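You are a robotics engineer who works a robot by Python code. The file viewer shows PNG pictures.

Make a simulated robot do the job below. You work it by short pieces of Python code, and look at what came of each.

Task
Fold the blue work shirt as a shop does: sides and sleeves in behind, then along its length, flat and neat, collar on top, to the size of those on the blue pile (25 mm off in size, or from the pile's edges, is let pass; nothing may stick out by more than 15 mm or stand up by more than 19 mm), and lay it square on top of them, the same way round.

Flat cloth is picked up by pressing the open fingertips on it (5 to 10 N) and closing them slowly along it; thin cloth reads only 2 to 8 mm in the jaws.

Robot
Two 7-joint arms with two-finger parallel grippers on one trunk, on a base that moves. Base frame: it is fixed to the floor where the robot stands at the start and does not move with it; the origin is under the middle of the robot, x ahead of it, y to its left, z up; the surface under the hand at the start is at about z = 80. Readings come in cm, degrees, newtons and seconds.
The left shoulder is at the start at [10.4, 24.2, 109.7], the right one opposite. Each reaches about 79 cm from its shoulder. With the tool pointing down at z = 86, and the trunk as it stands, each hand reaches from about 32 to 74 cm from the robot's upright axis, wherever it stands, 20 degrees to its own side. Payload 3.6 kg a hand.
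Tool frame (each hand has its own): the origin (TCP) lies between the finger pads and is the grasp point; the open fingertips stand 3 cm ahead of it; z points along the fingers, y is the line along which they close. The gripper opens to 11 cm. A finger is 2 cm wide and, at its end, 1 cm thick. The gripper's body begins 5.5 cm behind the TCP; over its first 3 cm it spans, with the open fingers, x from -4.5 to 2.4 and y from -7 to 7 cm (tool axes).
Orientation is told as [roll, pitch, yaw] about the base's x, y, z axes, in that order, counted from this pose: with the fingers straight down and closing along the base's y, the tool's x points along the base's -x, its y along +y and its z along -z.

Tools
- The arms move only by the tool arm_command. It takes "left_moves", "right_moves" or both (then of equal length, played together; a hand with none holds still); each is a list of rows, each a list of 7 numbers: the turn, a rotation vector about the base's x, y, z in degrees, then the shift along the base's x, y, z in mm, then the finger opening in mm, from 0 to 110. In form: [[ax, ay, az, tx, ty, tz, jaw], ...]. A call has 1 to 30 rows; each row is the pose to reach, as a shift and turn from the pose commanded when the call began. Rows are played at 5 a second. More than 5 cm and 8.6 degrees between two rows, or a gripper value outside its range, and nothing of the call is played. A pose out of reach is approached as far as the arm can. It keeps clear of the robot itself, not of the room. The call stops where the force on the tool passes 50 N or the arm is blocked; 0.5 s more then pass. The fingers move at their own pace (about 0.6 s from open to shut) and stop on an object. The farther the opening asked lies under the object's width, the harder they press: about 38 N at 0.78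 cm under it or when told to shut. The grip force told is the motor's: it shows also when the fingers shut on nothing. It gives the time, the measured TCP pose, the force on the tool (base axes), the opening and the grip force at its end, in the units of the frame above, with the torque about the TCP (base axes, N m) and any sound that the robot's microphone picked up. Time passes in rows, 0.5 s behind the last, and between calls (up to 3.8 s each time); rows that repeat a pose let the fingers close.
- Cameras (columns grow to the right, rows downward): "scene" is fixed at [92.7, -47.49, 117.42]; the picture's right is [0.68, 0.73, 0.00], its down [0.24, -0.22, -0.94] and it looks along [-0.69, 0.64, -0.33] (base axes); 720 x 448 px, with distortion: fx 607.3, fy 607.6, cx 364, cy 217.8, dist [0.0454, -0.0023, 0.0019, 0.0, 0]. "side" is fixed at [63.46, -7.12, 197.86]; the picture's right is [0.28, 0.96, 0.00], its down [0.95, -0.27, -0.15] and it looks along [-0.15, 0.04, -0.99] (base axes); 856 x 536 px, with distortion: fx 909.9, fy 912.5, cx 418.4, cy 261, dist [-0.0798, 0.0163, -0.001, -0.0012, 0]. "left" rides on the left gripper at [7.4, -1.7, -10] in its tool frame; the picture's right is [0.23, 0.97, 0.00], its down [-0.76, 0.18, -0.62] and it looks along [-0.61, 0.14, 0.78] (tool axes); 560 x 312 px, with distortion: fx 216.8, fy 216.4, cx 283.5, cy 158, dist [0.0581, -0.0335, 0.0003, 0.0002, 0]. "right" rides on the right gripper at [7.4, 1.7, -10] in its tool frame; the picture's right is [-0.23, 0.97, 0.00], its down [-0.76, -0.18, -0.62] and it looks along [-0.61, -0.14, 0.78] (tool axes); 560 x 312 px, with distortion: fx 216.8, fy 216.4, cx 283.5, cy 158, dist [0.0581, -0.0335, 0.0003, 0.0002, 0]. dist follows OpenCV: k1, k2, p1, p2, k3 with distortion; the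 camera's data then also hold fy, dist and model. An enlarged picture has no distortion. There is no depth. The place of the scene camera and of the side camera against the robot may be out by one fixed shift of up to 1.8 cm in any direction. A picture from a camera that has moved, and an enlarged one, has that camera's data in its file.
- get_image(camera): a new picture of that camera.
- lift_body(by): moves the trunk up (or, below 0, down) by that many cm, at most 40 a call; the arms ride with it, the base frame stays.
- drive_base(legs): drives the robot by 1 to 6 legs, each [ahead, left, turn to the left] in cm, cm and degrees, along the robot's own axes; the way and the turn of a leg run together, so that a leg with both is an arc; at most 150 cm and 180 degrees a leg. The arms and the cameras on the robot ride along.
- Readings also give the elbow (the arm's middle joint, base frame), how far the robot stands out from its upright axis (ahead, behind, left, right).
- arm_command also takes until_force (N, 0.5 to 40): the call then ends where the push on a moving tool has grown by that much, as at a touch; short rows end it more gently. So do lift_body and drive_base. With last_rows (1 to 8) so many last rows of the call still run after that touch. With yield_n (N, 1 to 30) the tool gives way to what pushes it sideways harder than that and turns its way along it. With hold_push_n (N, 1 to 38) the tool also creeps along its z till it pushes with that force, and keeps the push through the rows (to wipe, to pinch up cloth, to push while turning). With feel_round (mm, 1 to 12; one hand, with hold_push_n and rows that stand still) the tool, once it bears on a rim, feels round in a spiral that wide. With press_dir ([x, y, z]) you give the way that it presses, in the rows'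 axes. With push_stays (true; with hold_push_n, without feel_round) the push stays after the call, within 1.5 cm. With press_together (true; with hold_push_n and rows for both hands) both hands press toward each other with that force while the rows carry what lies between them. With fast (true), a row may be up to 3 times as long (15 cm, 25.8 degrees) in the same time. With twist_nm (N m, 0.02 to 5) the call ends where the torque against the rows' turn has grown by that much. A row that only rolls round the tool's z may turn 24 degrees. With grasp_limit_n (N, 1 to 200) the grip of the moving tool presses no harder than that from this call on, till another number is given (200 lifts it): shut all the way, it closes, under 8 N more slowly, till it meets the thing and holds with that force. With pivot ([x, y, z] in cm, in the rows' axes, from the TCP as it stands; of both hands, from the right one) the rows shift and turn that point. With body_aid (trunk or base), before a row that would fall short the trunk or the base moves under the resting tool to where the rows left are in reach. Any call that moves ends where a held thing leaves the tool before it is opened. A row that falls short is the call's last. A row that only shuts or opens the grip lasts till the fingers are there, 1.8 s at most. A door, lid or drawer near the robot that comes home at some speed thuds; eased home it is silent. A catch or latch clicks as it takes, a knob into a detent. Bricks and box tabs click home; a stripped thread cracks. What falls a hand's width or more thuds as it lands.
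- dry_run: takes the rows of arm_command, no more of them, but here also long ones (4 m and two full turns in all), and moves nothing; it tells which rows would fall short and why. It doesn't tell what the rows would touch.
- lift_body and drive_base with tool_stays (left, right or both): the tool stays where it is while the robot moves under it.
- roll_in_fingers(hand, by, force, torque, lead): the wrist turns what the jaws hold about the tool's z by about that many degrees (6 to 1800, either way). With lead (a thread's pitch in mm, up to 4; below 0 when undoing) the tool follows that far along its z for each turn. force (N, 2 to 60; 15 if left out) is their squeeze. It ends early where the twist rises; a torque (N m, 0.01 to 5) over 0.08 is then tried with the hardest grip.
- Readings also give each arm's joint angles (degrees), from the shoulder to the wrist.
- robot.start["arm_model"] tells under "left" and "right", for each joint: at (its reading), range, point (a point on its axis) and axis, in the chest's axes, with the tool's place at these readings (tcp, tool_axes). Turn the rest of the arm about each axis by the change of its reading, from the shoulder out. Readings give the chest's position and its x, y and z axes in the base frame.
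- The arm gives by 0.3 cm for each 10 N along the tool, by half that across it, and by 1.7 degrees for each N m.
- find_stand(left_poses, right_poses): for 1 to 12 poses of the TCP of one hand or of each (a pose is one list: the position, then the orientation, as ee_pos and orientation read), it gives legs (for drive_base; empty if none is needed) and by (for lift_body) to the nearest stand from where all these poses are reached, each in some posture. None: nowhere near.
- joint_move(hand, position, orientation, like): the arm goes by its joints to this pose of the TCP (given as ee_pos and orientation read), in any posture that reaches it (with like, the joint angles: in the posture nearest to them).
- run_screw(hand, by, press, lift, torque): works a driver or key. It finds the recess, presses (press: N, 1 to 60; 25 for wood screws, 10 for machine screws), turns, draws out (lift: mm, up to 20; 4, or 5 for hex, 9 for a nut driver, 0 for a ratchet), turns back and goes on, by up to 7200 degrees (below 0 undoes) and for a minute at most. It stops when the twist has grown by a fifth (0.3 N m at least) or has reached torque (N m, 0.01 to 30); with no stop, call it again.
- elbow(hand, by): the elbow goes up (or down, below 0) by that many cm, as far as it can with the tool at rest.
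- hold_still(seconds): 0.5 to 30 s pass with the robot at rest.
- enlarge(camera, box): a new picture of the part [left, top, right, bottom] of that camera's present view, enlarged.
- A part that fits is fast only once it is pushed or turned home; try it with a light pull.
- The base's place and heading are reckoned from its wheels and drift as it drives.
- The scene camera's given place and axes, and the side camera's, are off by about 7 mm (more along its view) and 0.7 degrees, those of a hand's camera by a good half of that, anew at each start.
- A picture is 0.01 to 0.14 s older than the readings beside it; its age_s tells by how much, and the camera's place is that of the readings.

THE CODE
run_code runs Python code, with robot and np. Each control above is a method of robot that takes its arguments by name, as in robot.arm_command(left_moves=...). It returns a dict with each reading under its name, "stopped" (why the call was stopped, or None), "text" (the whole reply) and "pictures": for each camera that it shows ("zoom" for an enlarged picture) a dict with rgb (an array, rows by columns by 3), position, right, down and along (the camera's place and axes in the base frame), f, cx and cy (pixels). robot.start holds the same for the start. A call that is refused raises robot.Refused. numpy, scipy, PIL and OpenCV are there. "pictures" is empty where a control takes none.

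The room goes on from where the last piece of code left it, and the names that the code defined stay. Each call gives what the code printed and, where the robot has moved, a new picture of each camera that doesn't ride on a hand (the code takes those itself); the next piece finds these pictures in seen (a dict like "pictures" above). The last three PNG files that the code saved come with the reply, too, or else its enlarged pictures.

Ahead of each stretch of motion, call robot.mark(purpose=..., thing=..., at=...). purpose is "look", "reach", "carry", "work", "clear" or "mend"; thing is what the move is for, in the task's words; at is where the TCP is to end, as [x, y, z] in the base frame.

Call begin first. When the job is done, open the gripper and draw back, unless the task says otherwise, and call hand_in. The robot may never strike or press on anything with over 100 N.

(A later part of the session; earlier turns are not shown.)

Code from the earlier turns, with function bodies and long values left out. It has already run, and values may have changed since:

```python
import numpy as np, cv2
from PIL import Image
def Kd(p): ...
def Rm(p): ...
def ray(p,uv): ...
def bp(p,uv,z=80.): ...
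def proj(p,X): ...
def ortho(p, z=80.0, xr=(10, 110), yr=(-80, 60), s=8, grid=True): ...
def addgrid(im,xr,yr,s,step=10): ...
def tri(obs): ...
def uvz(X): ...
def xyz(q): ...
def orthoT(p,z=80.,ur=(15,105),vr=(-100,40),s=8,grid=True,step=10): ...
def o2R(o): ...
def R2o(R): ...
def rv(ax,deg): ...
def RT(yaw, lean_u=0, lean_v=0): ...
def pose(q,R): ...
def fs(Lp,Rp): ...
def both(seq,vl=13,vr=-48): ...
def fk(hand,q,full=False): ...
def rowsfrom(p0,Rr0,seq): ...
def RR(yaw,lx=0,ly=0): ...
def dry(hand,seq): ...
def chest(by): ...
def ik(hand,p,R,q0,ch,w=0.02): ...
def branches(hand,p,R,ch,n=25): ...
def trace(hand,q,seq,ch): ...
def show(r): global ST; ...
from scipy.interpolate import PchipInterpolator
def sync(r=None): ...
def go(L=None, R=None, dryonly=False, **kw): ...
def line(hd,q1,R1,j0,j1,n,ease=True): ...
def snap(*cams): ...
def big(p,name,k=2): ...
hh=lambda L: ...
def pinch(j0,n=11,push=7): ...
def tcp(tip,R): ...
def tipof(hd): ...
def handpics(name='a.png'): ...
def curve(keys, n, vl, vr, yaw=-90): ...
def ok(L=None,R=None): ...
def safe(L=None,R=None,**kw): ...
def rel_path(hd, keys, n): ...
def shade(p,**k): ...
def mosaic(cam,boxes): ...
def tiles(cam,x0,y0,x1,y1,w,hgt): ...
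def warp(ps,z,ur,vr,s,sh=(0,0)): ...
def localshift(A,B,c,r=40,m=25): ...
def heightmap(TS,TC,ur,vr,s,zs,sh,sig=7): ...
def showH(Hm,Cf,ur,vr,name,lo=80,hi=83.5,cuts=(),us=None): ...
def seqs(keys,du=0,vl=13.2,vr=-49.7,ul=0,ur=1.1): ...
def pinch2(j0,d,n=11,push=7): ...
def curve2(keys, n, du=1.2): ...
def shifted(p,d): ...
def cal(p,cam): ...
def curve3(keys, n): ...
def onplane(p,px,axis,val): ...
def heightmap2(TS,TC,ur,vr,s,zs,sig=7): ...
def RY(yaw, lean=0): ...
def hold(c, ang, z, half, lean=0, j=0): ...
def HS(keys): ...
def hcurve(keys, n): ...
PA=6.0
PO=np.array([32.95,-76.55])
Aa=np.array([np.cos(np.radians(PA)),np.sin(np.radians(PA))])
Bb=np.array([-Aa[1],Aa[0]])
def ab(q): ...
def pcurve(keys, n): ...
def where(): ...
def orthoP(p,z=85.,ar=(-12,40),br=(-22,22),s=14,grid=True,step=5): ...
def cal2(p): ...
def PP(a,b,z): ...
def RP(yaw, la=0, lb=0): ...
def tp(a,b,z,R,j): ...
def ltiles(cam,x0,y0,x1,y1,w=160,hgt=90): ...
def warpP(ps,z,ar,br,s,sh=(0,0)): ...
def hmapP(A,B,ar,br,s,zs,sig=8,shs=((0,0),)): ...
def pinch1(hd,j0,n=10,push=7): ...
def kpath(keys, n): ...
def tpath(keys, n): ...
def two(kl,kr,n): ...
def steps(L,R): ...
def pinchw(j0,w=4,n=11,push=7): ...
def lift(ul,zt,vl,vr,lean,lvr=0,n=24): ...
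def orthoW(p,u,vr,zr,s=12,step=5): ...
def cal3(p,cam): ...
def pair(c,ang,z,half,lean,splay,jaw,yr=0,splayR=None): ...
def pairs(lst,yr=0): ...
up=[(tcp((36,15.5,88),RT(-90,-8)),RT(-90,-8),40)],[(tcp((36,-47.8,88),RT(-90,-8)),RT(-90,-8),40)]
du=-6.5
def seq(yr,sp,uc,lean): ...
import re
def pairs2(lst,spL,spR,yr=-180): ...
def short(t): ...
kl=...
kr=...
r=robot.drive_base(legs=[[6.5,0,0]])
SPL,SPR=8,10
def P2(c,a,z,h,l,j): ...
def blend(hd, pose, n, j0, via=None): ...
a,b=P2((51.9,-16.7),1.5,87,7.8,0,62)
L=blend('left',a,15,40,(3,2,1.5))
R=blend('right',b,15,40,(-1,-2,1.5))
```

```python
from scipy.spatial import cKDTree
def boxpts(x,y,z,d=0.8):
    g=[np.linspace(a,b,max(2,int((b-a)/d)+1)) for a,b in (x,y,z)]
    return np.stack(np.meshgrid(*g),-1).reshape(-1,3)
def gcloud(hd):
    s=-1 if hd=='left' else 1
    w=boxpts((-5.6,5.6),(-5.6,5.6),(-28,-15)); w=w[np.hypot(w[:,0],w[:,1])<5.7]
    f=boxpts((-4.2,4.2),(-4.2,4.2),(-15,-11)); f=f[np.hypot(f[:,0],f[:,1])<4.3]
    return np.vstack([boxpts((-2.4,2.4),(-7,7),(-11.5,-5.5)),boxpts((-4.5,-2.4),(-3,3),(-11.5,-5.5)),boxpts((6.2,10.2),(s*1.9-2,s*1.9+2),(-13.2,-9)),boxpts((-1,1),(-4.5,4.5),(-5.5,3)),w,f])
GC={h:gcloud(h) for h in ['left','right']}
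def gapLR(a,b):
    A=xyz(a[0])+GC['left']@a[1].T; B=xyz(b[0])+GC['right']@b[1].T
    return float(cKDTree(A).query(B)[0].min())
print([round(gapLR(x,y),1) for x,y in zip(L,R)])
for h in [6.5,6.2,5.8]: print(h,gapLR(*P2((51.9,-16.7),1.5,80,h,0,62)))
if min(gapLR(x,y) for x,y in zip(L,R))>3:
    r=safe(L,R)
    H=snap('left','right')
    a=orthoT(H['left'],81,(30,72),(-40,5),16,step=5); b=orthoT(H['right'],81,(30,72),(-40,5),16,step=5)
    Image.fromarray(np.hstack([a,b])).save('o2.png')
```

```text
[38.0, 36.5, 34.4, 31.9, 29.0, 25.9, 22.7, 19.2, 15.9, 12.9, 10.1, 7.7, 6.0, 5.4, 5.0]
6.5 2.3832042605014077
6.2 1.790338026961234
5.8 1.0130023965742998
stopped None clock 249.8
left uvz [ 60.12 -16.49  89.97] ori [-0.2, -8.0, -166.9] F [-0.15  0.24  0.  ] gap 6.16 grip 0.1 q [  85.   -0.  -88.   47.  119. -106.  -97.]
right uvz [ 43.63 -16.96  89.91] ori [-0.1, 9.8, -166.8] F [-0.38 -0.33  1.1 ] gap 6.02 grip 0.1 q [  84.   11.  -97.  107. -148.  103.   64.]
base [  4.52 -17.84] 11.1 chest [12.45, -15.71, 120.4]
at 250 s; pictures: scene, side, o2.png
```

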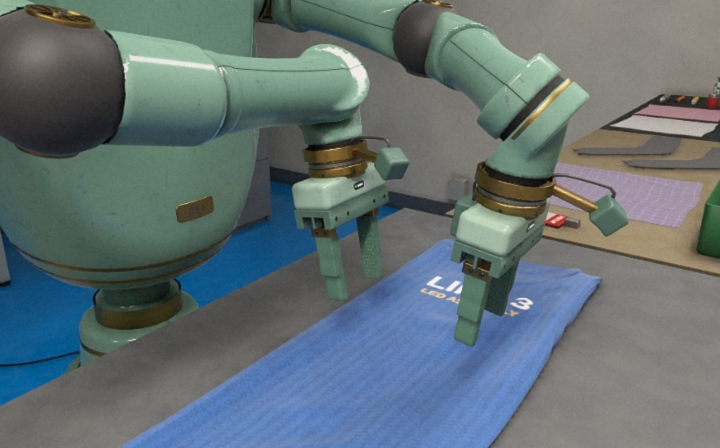

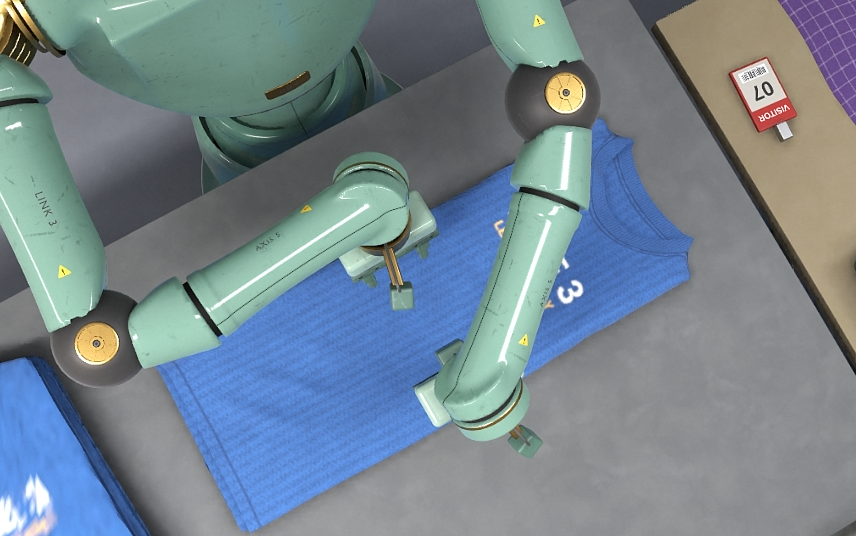

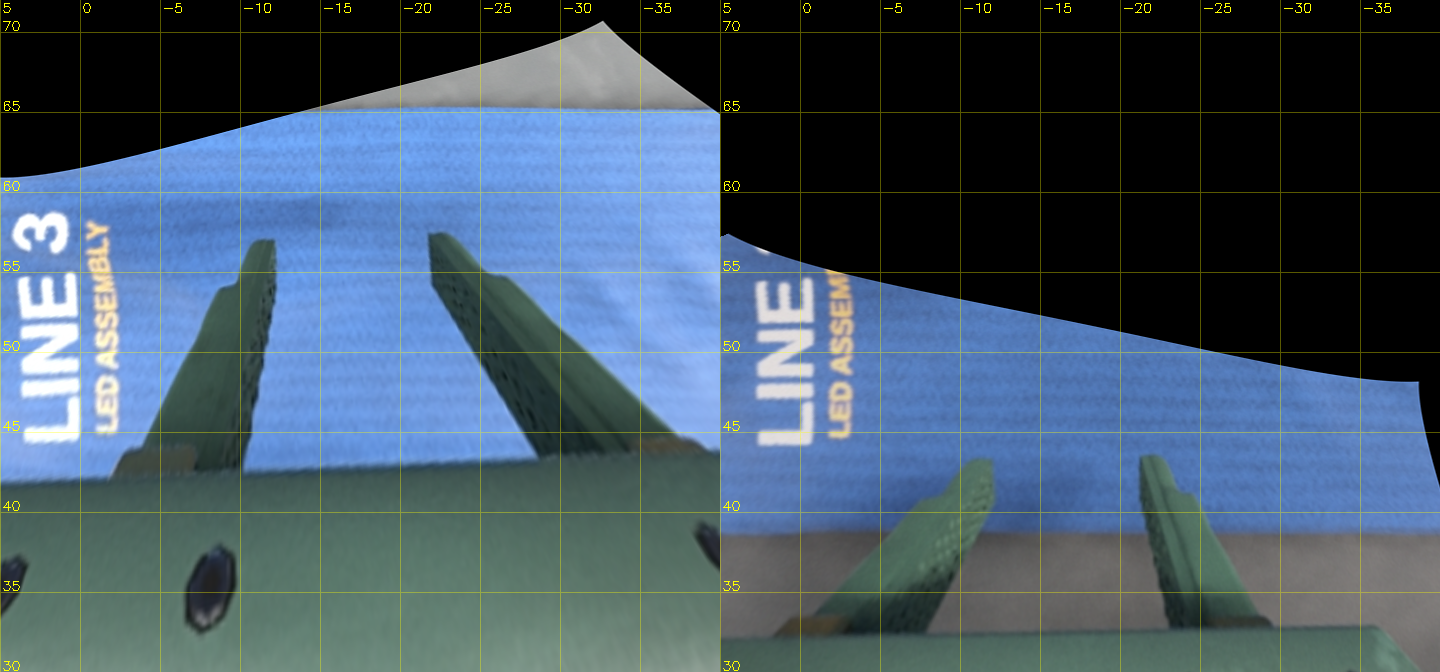

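```python
C0=(51.75,-17.25); A0=2.6; HF=6.75
st=[P2((51.85,-16.9),1.9,85.6,7.3,0,62),P2((51.8,-17.15),2.4,84,6.9,0,62),P2(C0,A0,82.5,HF,0,62),P2(C0,A0,81.4,HF,0,62),P2(C0,A0,80.95,HF,0,62)]
L,R=[a for a,b in st],[b for a,b in st]; print(steps(L,R),[round(gapLR(a,b),1) for a,b in st])
robot.mark(purpose='reach',thing='blue work shirt',at=[float(x) for x in xyz(L[-1][0])])
r=safe(L,R)
if r is not None and not r['stopped']:
    robot.mark(purpose='work',thing='blue work shirt',at=[float(x) for x in xyz(L[-1][0])])
    r=pinchw(62,w=3,n=12,push=8)
    H=handpics('s3.png')
    z=robot.enlarge(camera='scene',box=[280,250,560,424])['pictures']['zoom']; Image.fromarray(z['rgb']).save('o3.png')
```

```text
[('left', np.float64(1.67), np.float64(0.5)), ('right', np.float64(1.67), np.float64(0.5))] [4.0, 3.2, 2.9, 2.9, 2.9]
stopped None clock 251.8
left uvz [ 59.   -16.98  83.88] ori [-0.3, -8.1, -165.6] F [-0.47  0.2   0.4 ] gap 6.16 grip 0.0 q [  78.   -2.  -90.   42.  112.  -99. -101.]
right uvz [ 44.46 -17.61  83.88] ori [-0.1, 9.7, -165.5] F [-0.42 -0.53  1.2 ] gap 6.02 grip 0.1 q [  80.   11. -103.  100. -148.   93.   65.]
base [  4.52 -17.84] 11.1 chest [12.45, -15.71, 120.42]
stopped None clock 262.2
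left uvz [ 58.81 -17.    83.2 ] ori [0.0, -7.7, -165.6] F [-0.65 -0.17  7.3 ] gap 0.73 grip 13.1 q [  78.   -2.  -89.   42.  111.  -98. -102.]
right uvz [ 44.61 -17.55  83.24] ori [-0.1, 10.0, -165.5] F [-1.38 -1.24  9.7 ] gap 0.73 grip 14.5 q [  79.   11. -104.   99. -149.   92.   65.]
base [  4.52 -17.84] 11.1 chest [12.35, -15.75, 120.43]
at 262 s; pictures: scene, side, s3.png, o3.png
```

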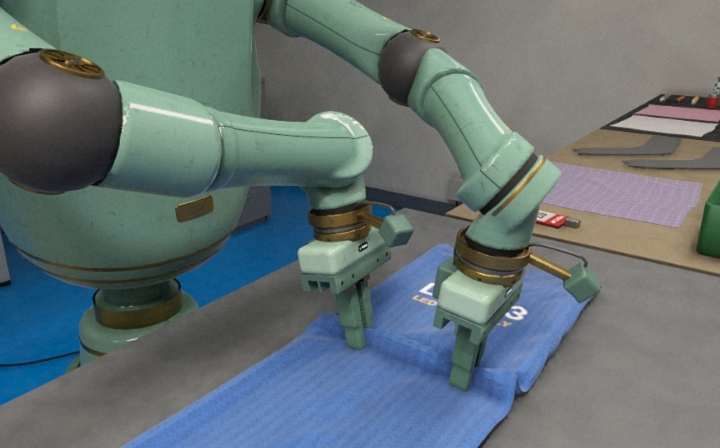

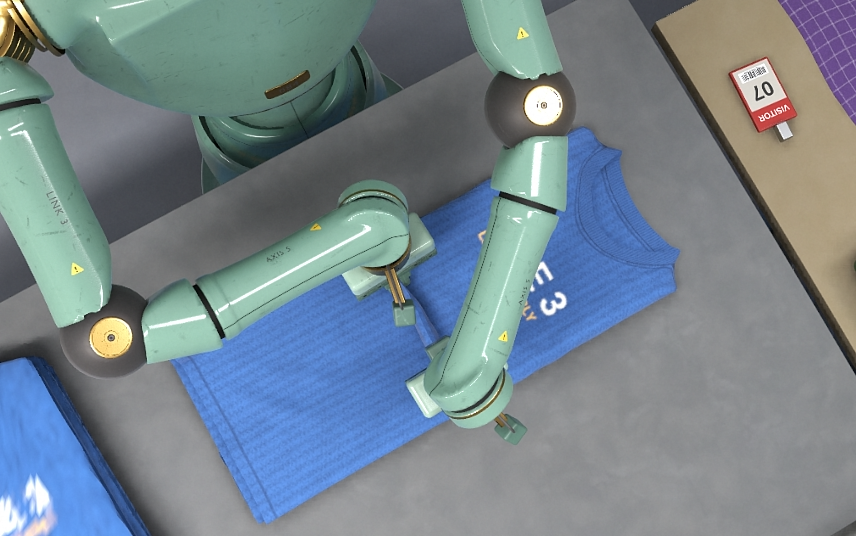

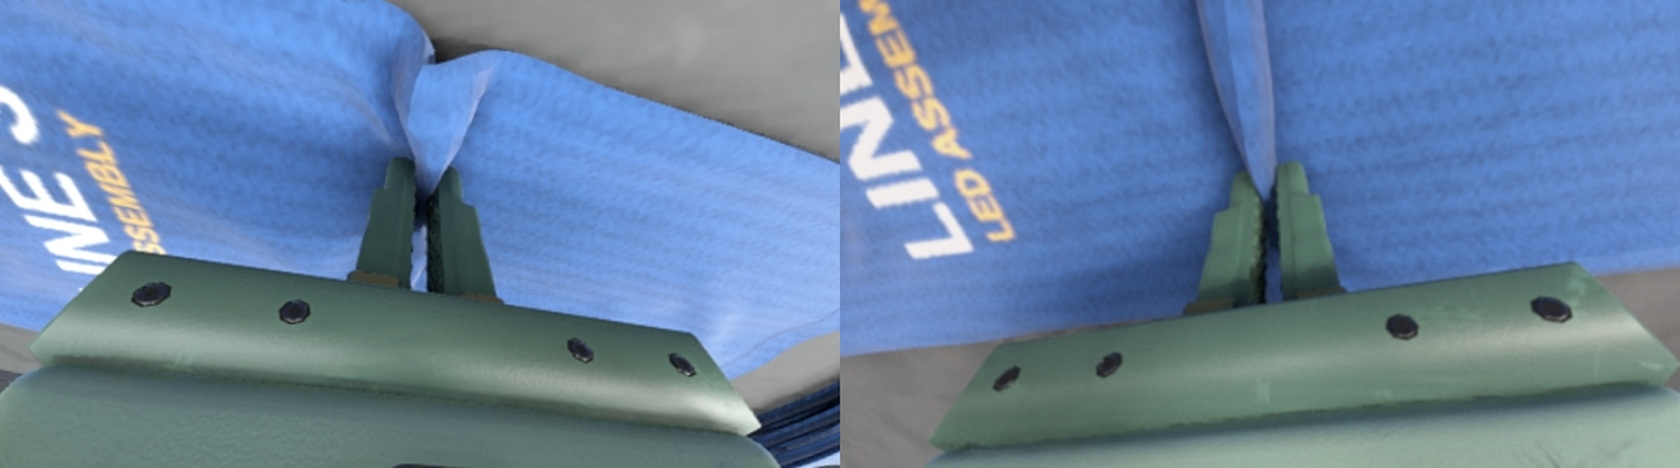

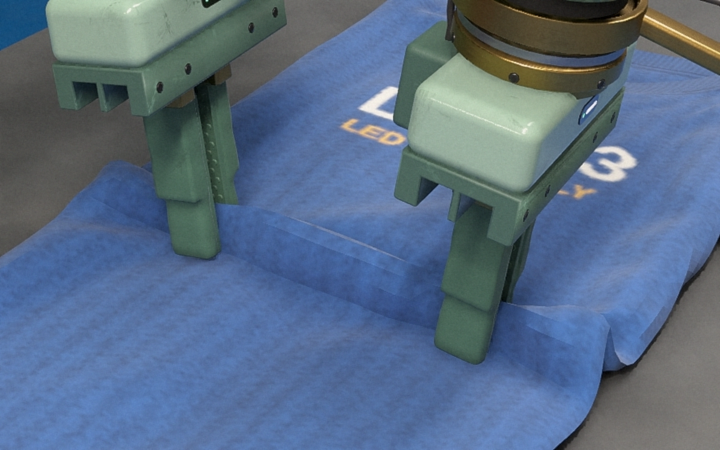

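```python
rows=[[0,0,0,0,0,0,0.]]*2
r=robot.arm_command(left_moves=rows,right_moves=rows,grasp_limit_n=200); show(r)
print(tipof('left'),tipof('right'))
z=robot.enlarge(camera='scene',box=[430,330,570,417])['pictures']['zoom']; Image.fromarray(z['rgb']).save('o3.png')
```

```text
stopped None clock 262.7
left uvz [ 58.81 -17.    83.2 ] ori [0.0, -7.7, -165.6] F [-0.69  0.14  7.7 ] gap 0.73 grip 12.9 q [  78.   -2.  -89.   42.  111.  -98. -102.]
right uvz [ 44.61 -17.56  83.25] ori [-0.1, 10.0, -165.5] F [-1.09 -1.3   9.1 ] gap 0.73 grip 15.0 q [  79.   11. -104.   99. -149.   92.   65.]
base [  4.52 -17.84] 11.1 chest [12.35, -15.76, 120.43]
[ 58.41 -17.01  80.23] [ 45.13 -17.52  80.29]
at 263 s; pictures: scene, side, o3.png
```

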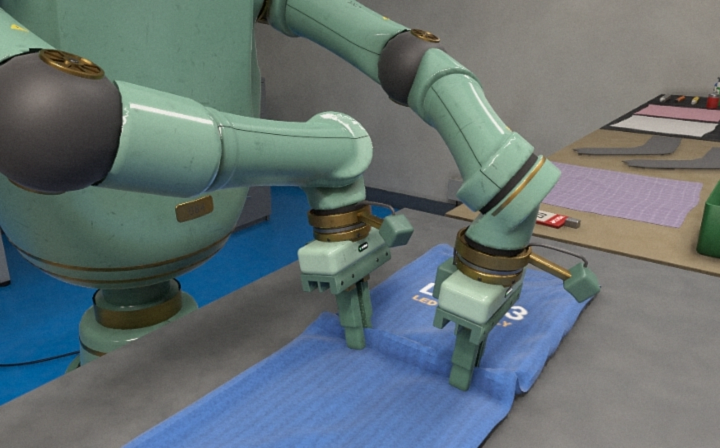

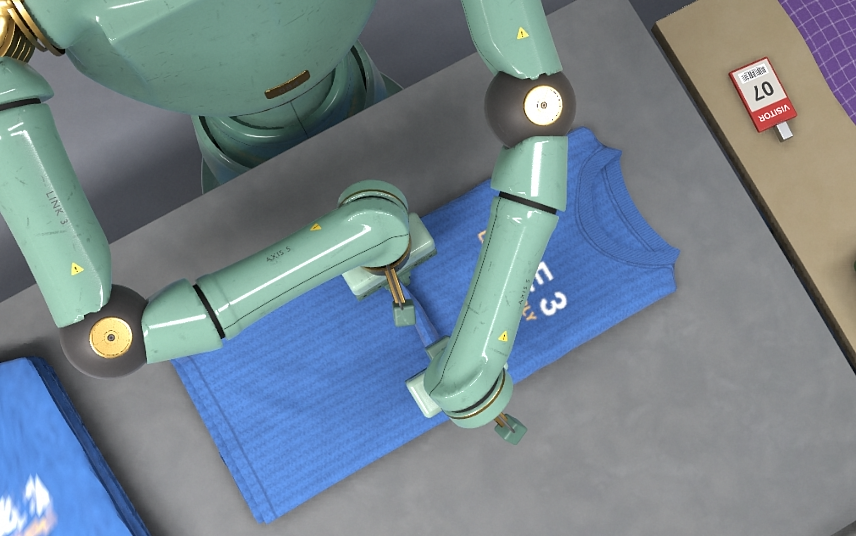

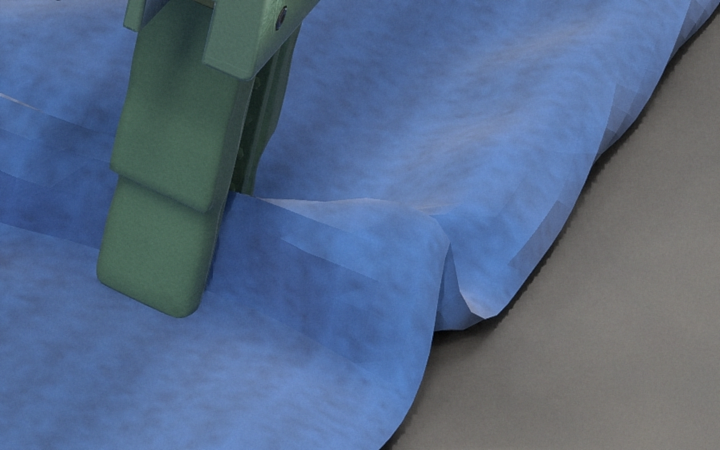

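```python
def gcurve(keys,n):
    # keys: (t,u,v,ang,z,half,lean,jaw)
    k=np.array(keys,float); f=PchipInterpolator(k[:,0],k[:,1:],axis=0); o=[]
    for i in range(1,n+1):
        u,v,a,z,hf,l,j=f(k[0,0]+(k[-1,0]-k[0,0])*i/n); o.append(P2((u,v),a,z,hf,l,j))
    return [a for a,b in o],[b for a,b in o]
k=[(0,51.77,-17.26,2.4,80.26,6.65,0,0),(1,51.75,-17,2.4,83,6.68,0,0),(3,51.6,-13.5,2.4,94,6.7,0,0),(5,51.3,-10,2.4,105,6.7,-3,0),(6.6,51,-9.3,3,113.5,6.7,-7,0),(7.6,50.7,-9.8,10,116.3,6.7,-9,0),
   (9.3,50,-12,38,116.8,6.7,-12,0),(11,49,-15,69,116.8,6.7,-14,0),(12.8,48,-17,90,116.8,6.7,-14,0)]
L,R=gcurve(k,30); print(steps(L,R),min(gapLR(a,b) for a,b in zip(L,R)))
robot.mark(purpose='work',thing='blue work shirt',at=[float(x) for x in xyz(L[-1][0])])
r=safe(L,R)
if r is not None:
    Q=snap('side','scene'); H=snap('left','right')
    Image.fromarray(orthoW(cal3(Q['scene'],'scene'),48,(-40,5),(78,120),20)).save('o1.png')
    Image.fromarray(Q['scene']['rgb']).resize((1440,896),Image.LANCZOS).save('s1.png')
    Image.fromarray(np.hstack([H['left']['rgb'],H['right']['rgb']])).resize((1680,468),Image.LANCZOS).save('s3.png')
```

```text
[('left', np.float64(2.78), np.float64(8.36)), ('right', np.float64(2.78), np.float64(8.36))] 2.7110332841092926
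stopped None clock 269.3
left uvz [ 47.37  -9.78 119.24] ori [14.2, -8.2, -80.4] F [-0.03 -1.63 -0.1 ] gap 0.7 grip 11.8 q [ 135.   33. -100.  112.  139.  -92.   14.]
right uvz [ 47.38 -24.22 119.3 ] ori [14.3, 9.8, -76.0] F [0.18 0.88 0.7 ] gap 0.67 grip 12.4 q [ 122.   29.  -85.  110. -109.  104.  -42.]
base [  4.52 -17.84] 11.1 chest [12.49, -15.72, 120.31]
at 270 s; pictures: scene, side, o1.png, s1.png, s3.png
```

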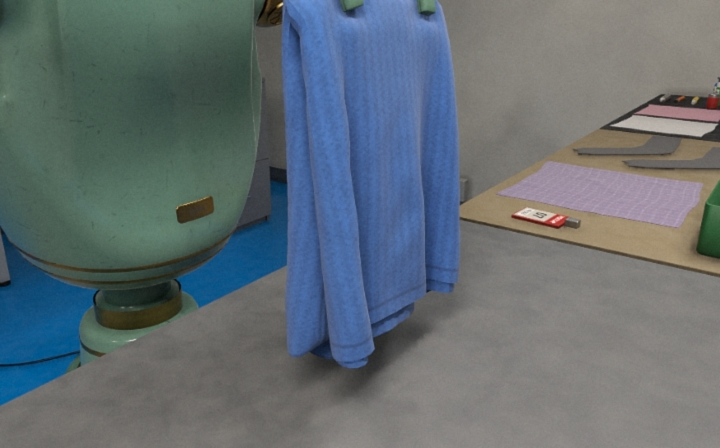

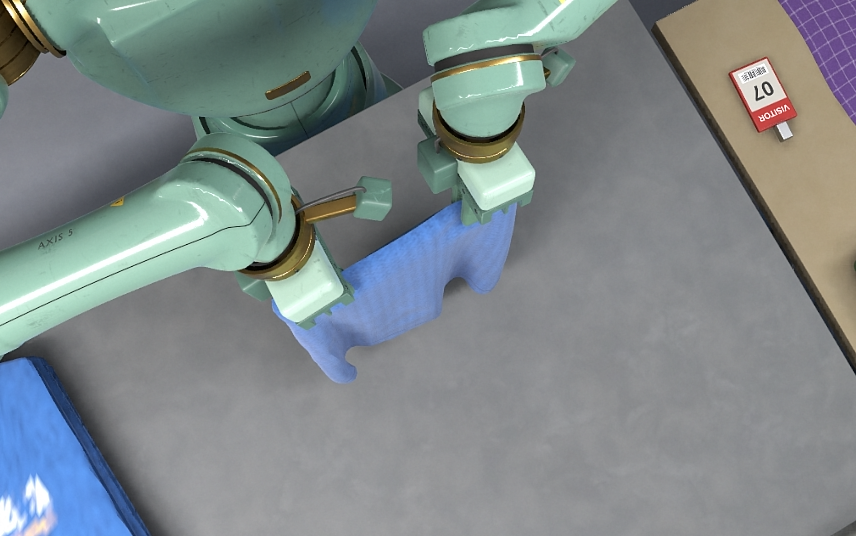

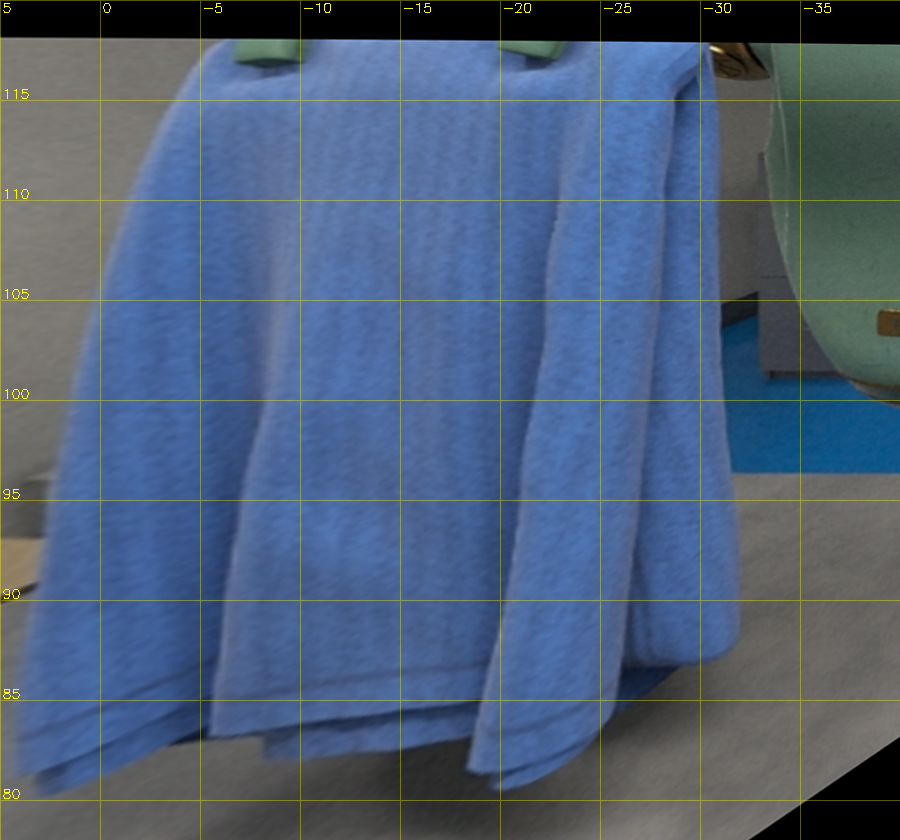

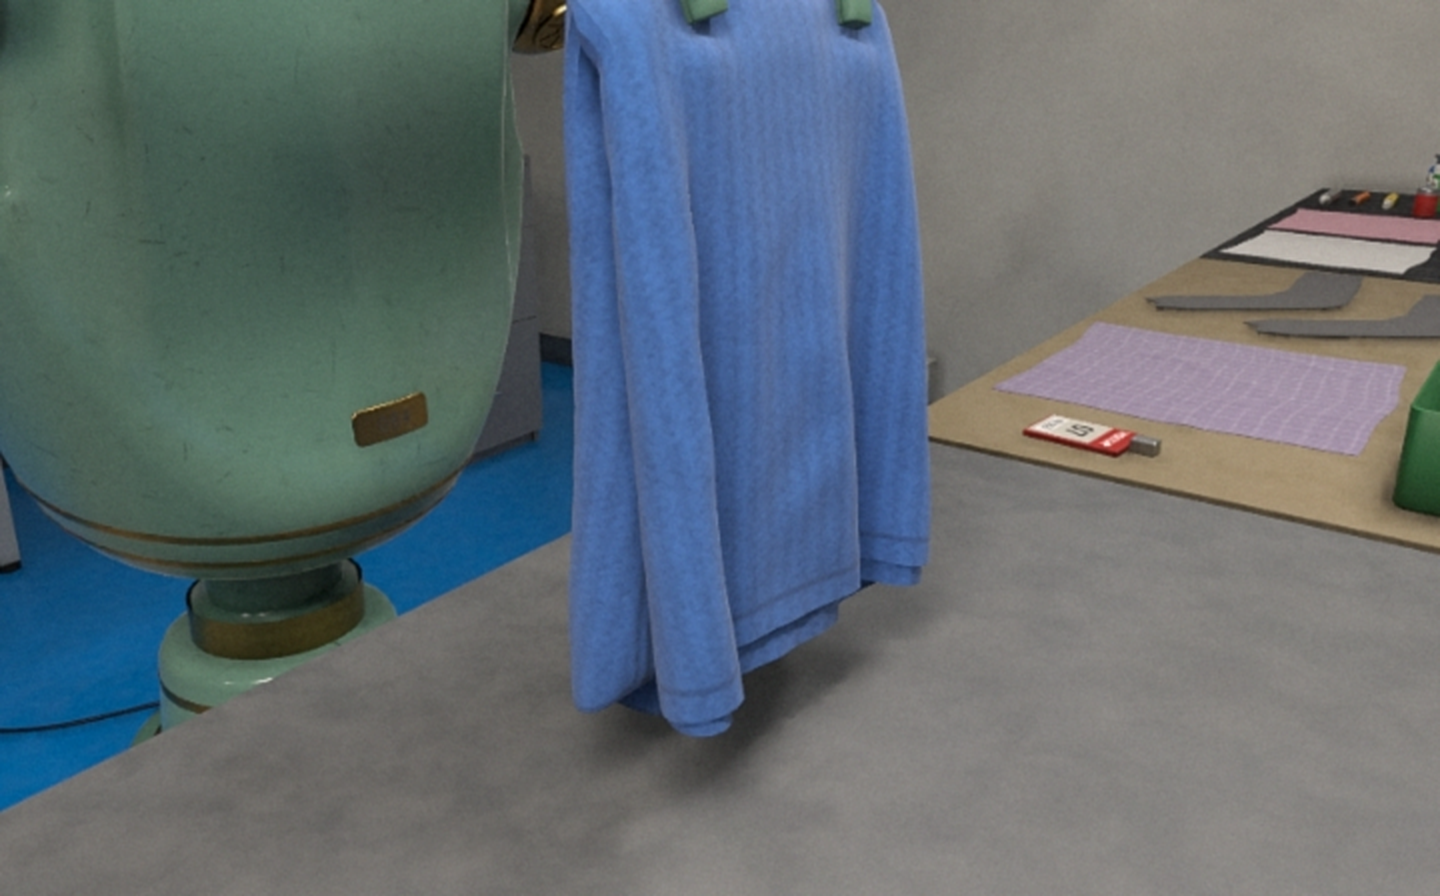

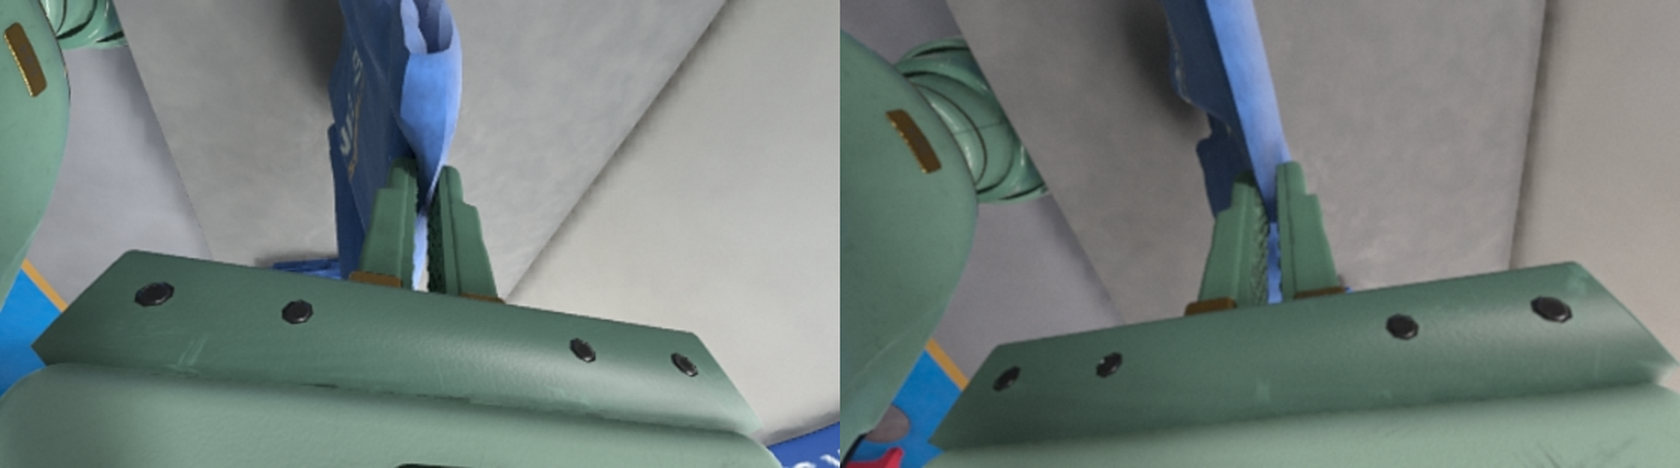

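```python
z1=robot.enlarge(camera='side',box=[250,160,560,400])['pictures']['zoom']; Image.fromarray(z1['rgb']).save('o1.png')
z2=robot.enlarge(camera='scene',box=[230,230,510,400])['pictures']['zoom']; z3=robot.enlarge(camera='scene',box=[230,0,510,170])['pictures']['zoom']
Image.fromarray(np.vstack([z3['rgb'],z2['rgb']])).save('o2.png')
z4=robot.enlarge(camera='left',box=[190,0,350,200])['pictures']['zoom']; z5=robot.enlarge(camera='right',box=[190,0,350,200])['pictures']['zoom']
Image.fromarray(np.hstack([z4['rgb'],z5['rgb']])).resize((z4['rgb'].shape[1]*4,z4['rgb'].shape[0]*2),Image.LANCZOS).save('o3.png'); print(z1['rgb'].shape,z4['rgb'].shape)
```

```text
(537, 856, 3) (312, 560, 3)
at 276 s; pictures: o1.png, o2.png
```

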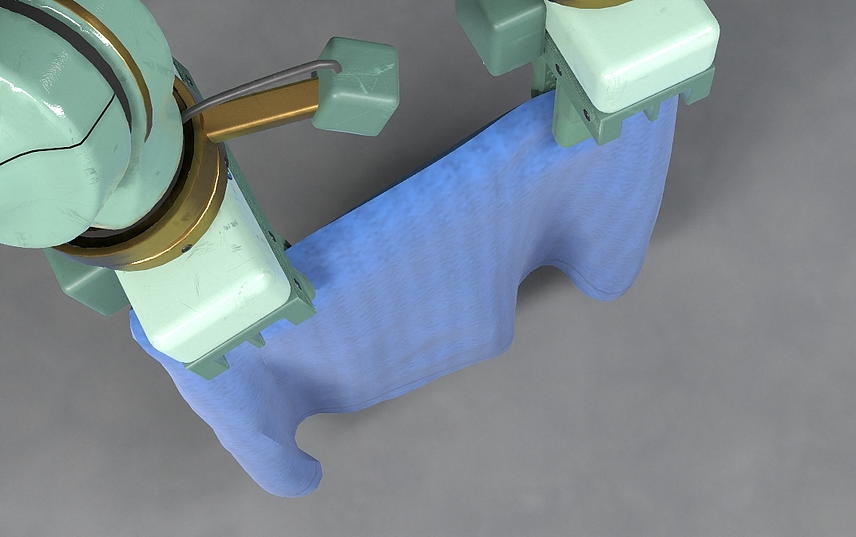

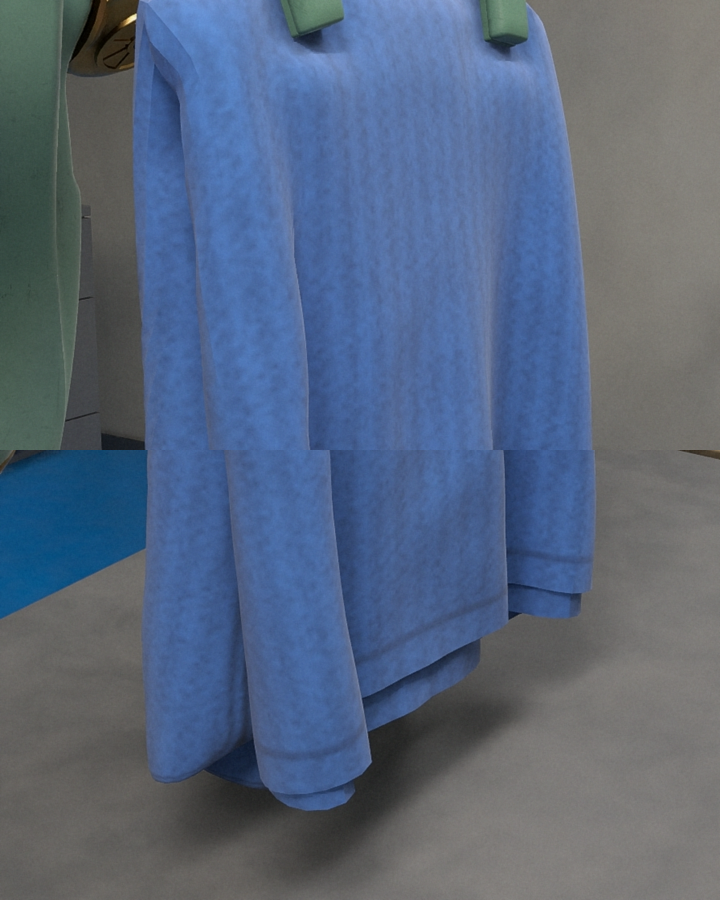

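```python
pd=cal3(Q['side'],'side'); ps=cal3(Q['scene'],'scene')
Image.fromarray(orthoT(pd,85.5,(38,64),(-38,2),24,step=2)).save('o1.png')
def up_(p,box,k=5):
    x0,y0,x1,y1=box; return np.array(Image.fromarray(p['rgb'][y0:y1,x0:x1]).resize(((x1-x0)*k,(y1-y0)*k),Image.LANCZOS))
im=np.hstack([up_(H['left'],(190,0,330,200)),up_(H['right'],(190,0,330,200))]); im=np.clip((im/255.)**0.6*255,0,255).astype(np.uint8)
Image.fromarray(im).save('o3.png')
```

```text
at 276 s; pictures: o1.png, o3.png
```

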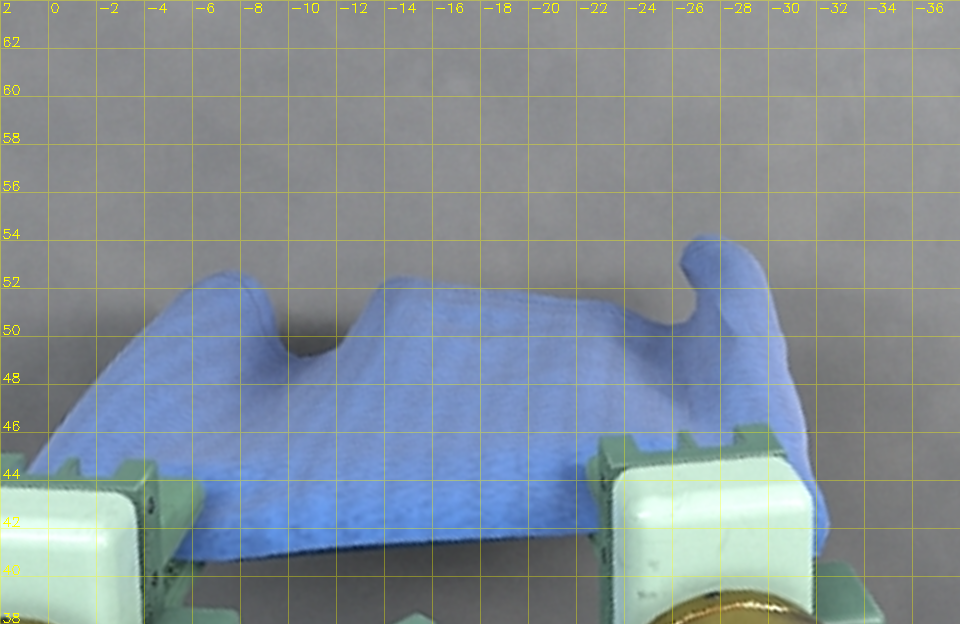

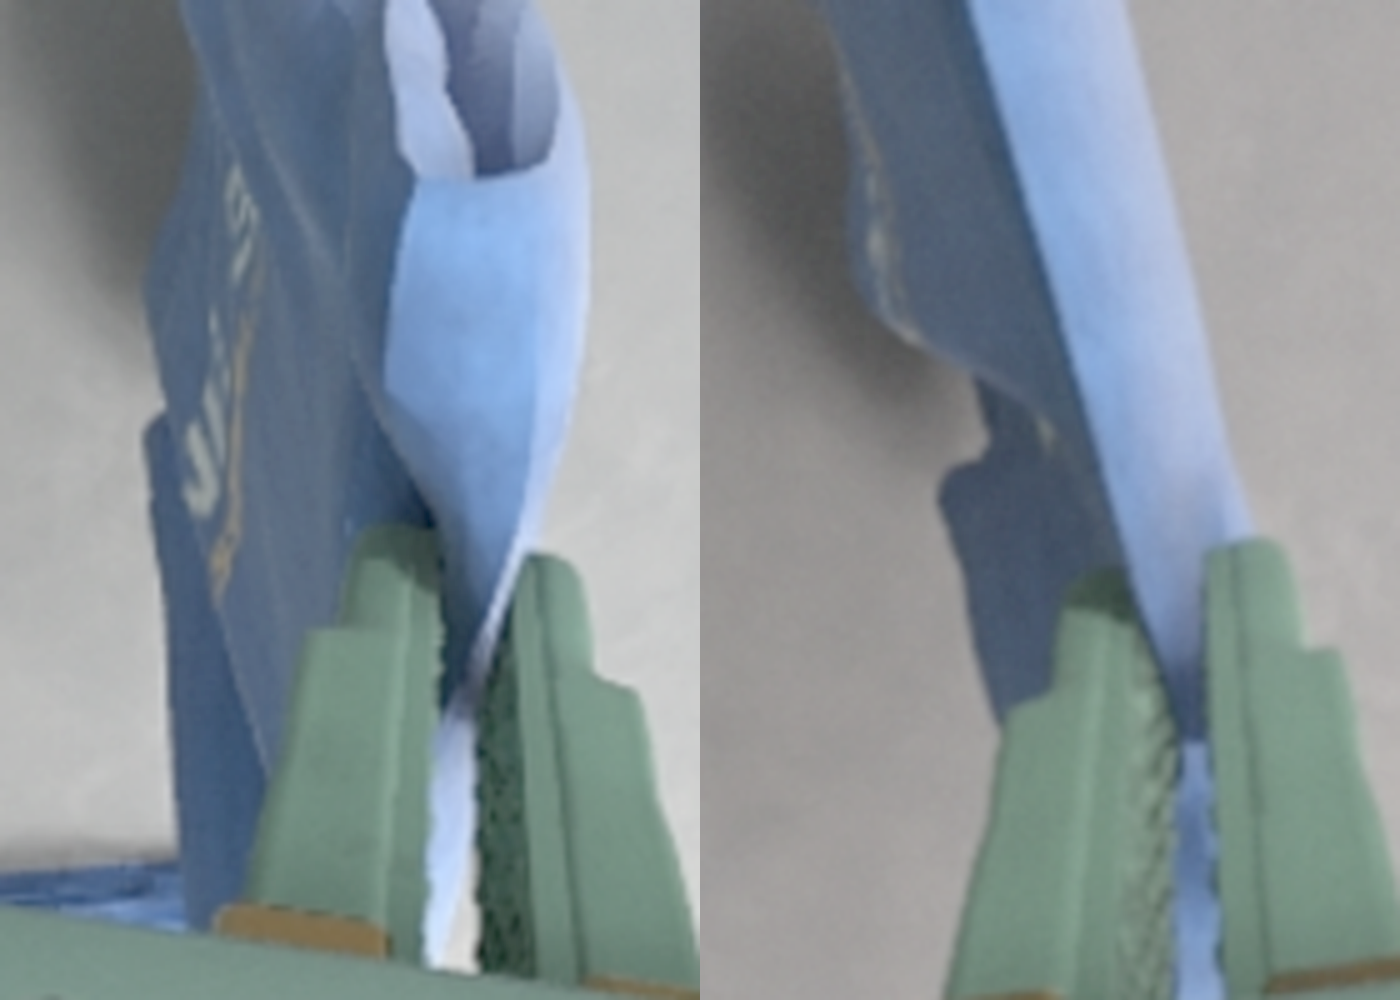

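```python
robot.mark(purpose='carry',thing='blue work shirt',at=[float(x) for x in xyz((16,-71,119.3))])
r=robot.drive_base(legs=[[-26.2,-20.5,6.7],[-11.2,-43.4,0]]); show(r); sync(r)
where()
H=snap('left','right')
Image.fromarray(np.hstack([H['left']['rgb'],H['right']['rgb']])).resize((1680,468),Image.LANCZOS).save('s3.png')
Image.fromarray(np.hstack([orthoP(H['left'],85,ar=(-15,42)),orthoP(H['right'],85,ar=(-15,42))])).save('o1.png')
```

```text
stopped None clock 281.5
left uvz [ 13.17 -71.85 119.21] ori [14.1, -8.2, -74.3] F [-0.13 -1.61 -0.3 ] gap 0.7 grip 11.9 q [ 135.   33. -100.  112.  139.  -92.   14.]
right uvz [ 14.71 -86.17 119.31] ori [14.3, 9.7, -69.9] F [0.4  0.94 0.5 ] gap 0.67 grip 12.4 q [ 122.   29.  -85.  110. -109.  104.  -42.]
base [-28.91 -84.41] 17.1 chest [-6.32, -87.21, 120.29]
a,b,da,z,half [-18.44  -0.42   0.15 116.39   6.72]
at 282 s; pictures: scene, side, s3.png, o1.png
```

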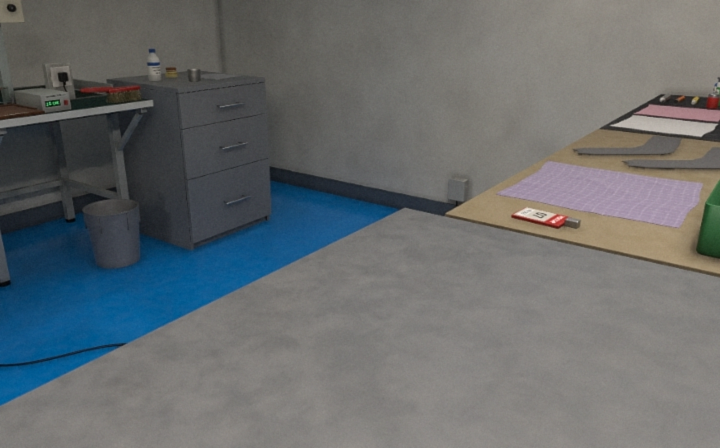

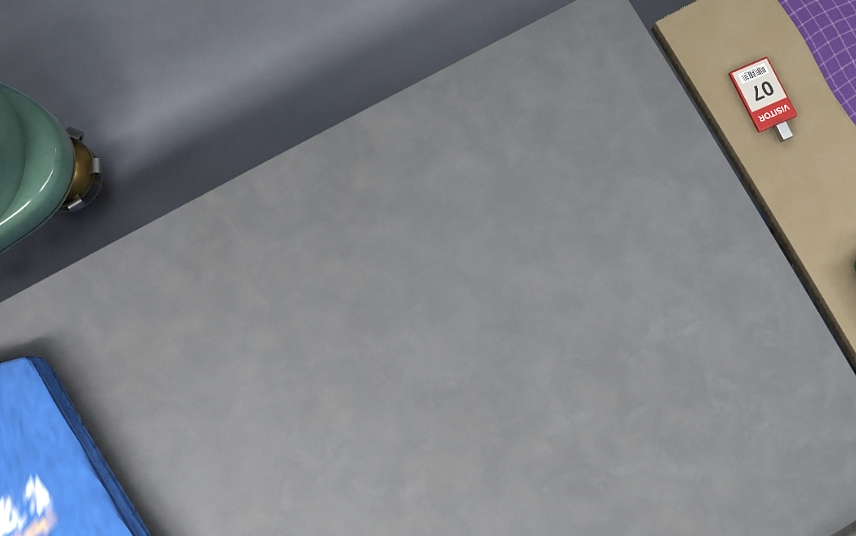

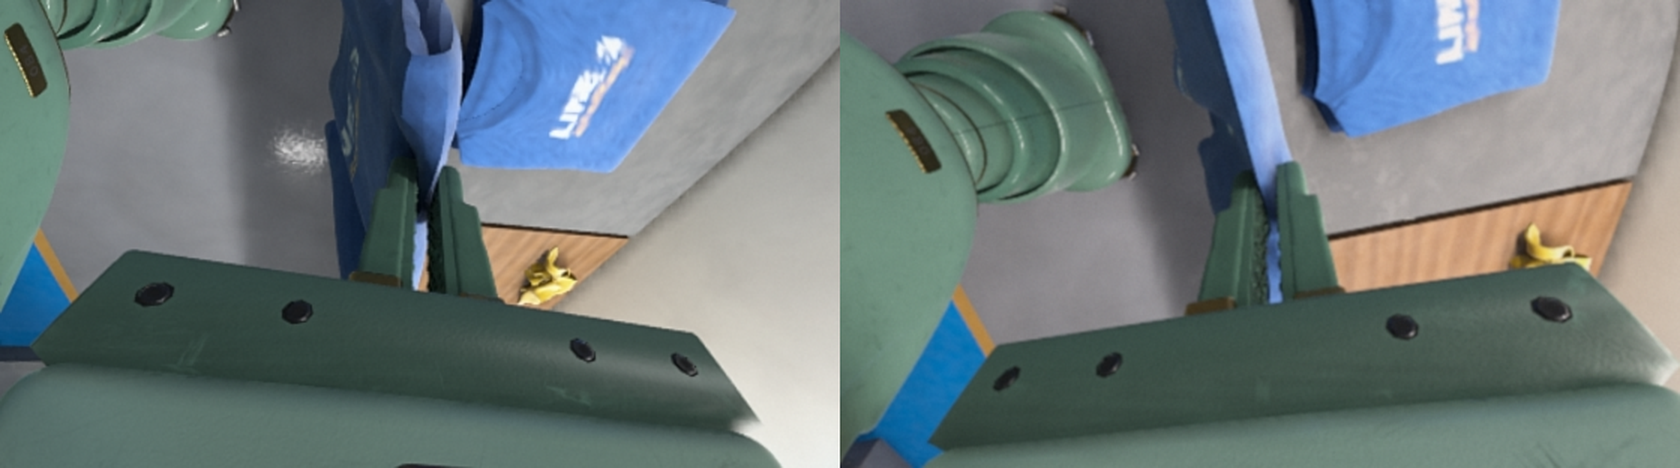

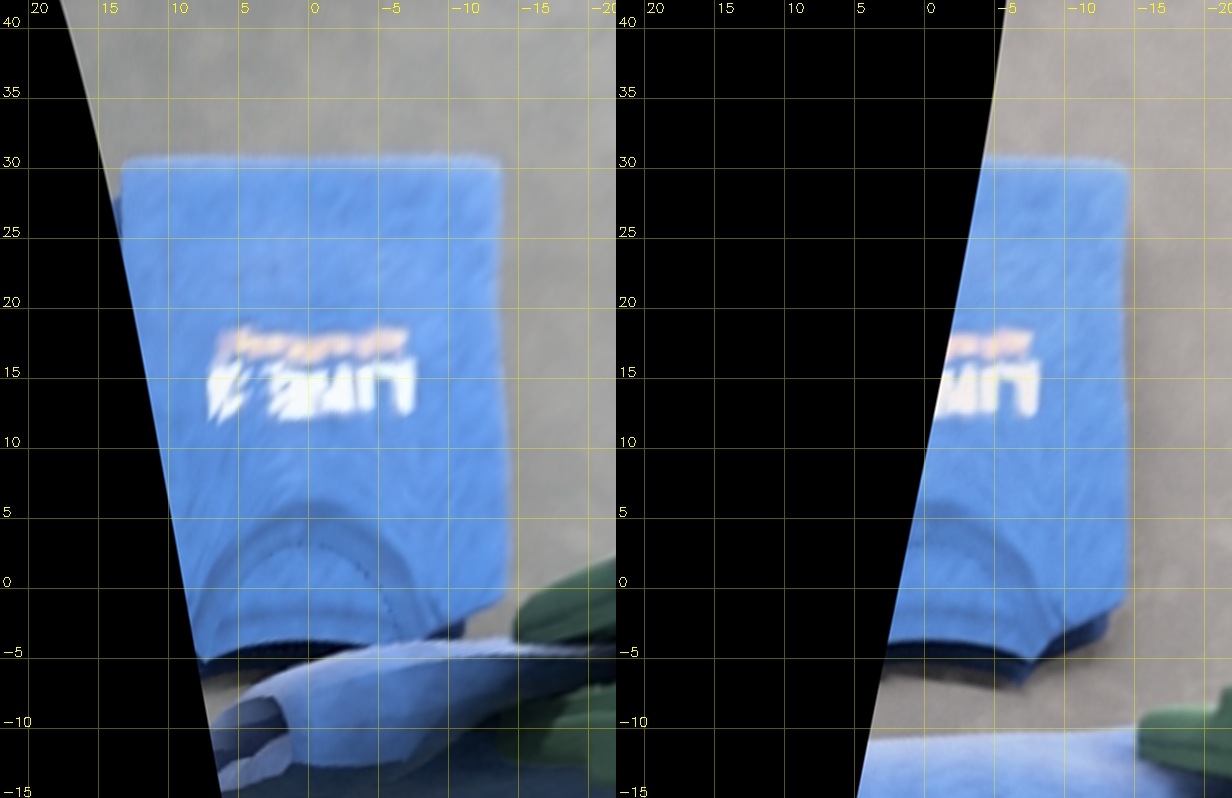

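```python
def qcurve(keys,n):
    # keys: (t,a,b,dang,z,half,lean,jaw) in the pile frame
    kk=[]
    for t,a,b,da,z,hf,l,j in keys:
        c=PO+a*Aa+b*Bb; kk.append((t,c[0],c[1],90+PA+da,z,hf,l,j))
    return gcurve(kk,n)
k0=[(0,-18.44,-0.42,0.15,116.4,6.7,-14,0),(1,-18.6,-0.45,0.2,105,6.7,-5,0),(2,-18.4,-0.5,0.3,93.3,6.7,4,0)]
L0,R0_=qcurve(k0,12)
for D in [33,35,37]:
    k1=[(0,-18.4,-0.5,0.3,93.3,6.7,4,0),(1,25-D,-0.5,0.3,90,6.7,12,0),(2,29.2-D,-0.5,0.3,87.1,6.7,16,0),(3,31.5-D,-0.5,0.3,87.3,6.7,14,20),(4,33.6-D,-0.5,0.3,88,6.7,10,24),(5,34-D,-0.5,0.3,94,6.7,0,24)]
    L1,R1=qcurve(k1,10); print(D,short(ok(L0+L1,R0_+R1)))
print(steps(L0,R0_))
```

```text
33 left hand would fall short: row 17, 18, 19, 20 (row 17: the arm is stretched; short by 0.9 cm and 0.0 degrees | right hand would fall short: row 16, 17, 18, 19, 20, 21 (row 16: the arm is stretched; short by 0.6 cm and 0.0 degrees
35 right hand would fall short: row 19, 20 (row 19: the arm is stretched; short by 1.4 cm and 1.0 degrees
37 every row is in reach
[('left', np.float64(1.98), np.float64(1.55)), ('right', np.float64(1.98), np.float64(1.62))]
at 283 s; pictures: scene, side
```

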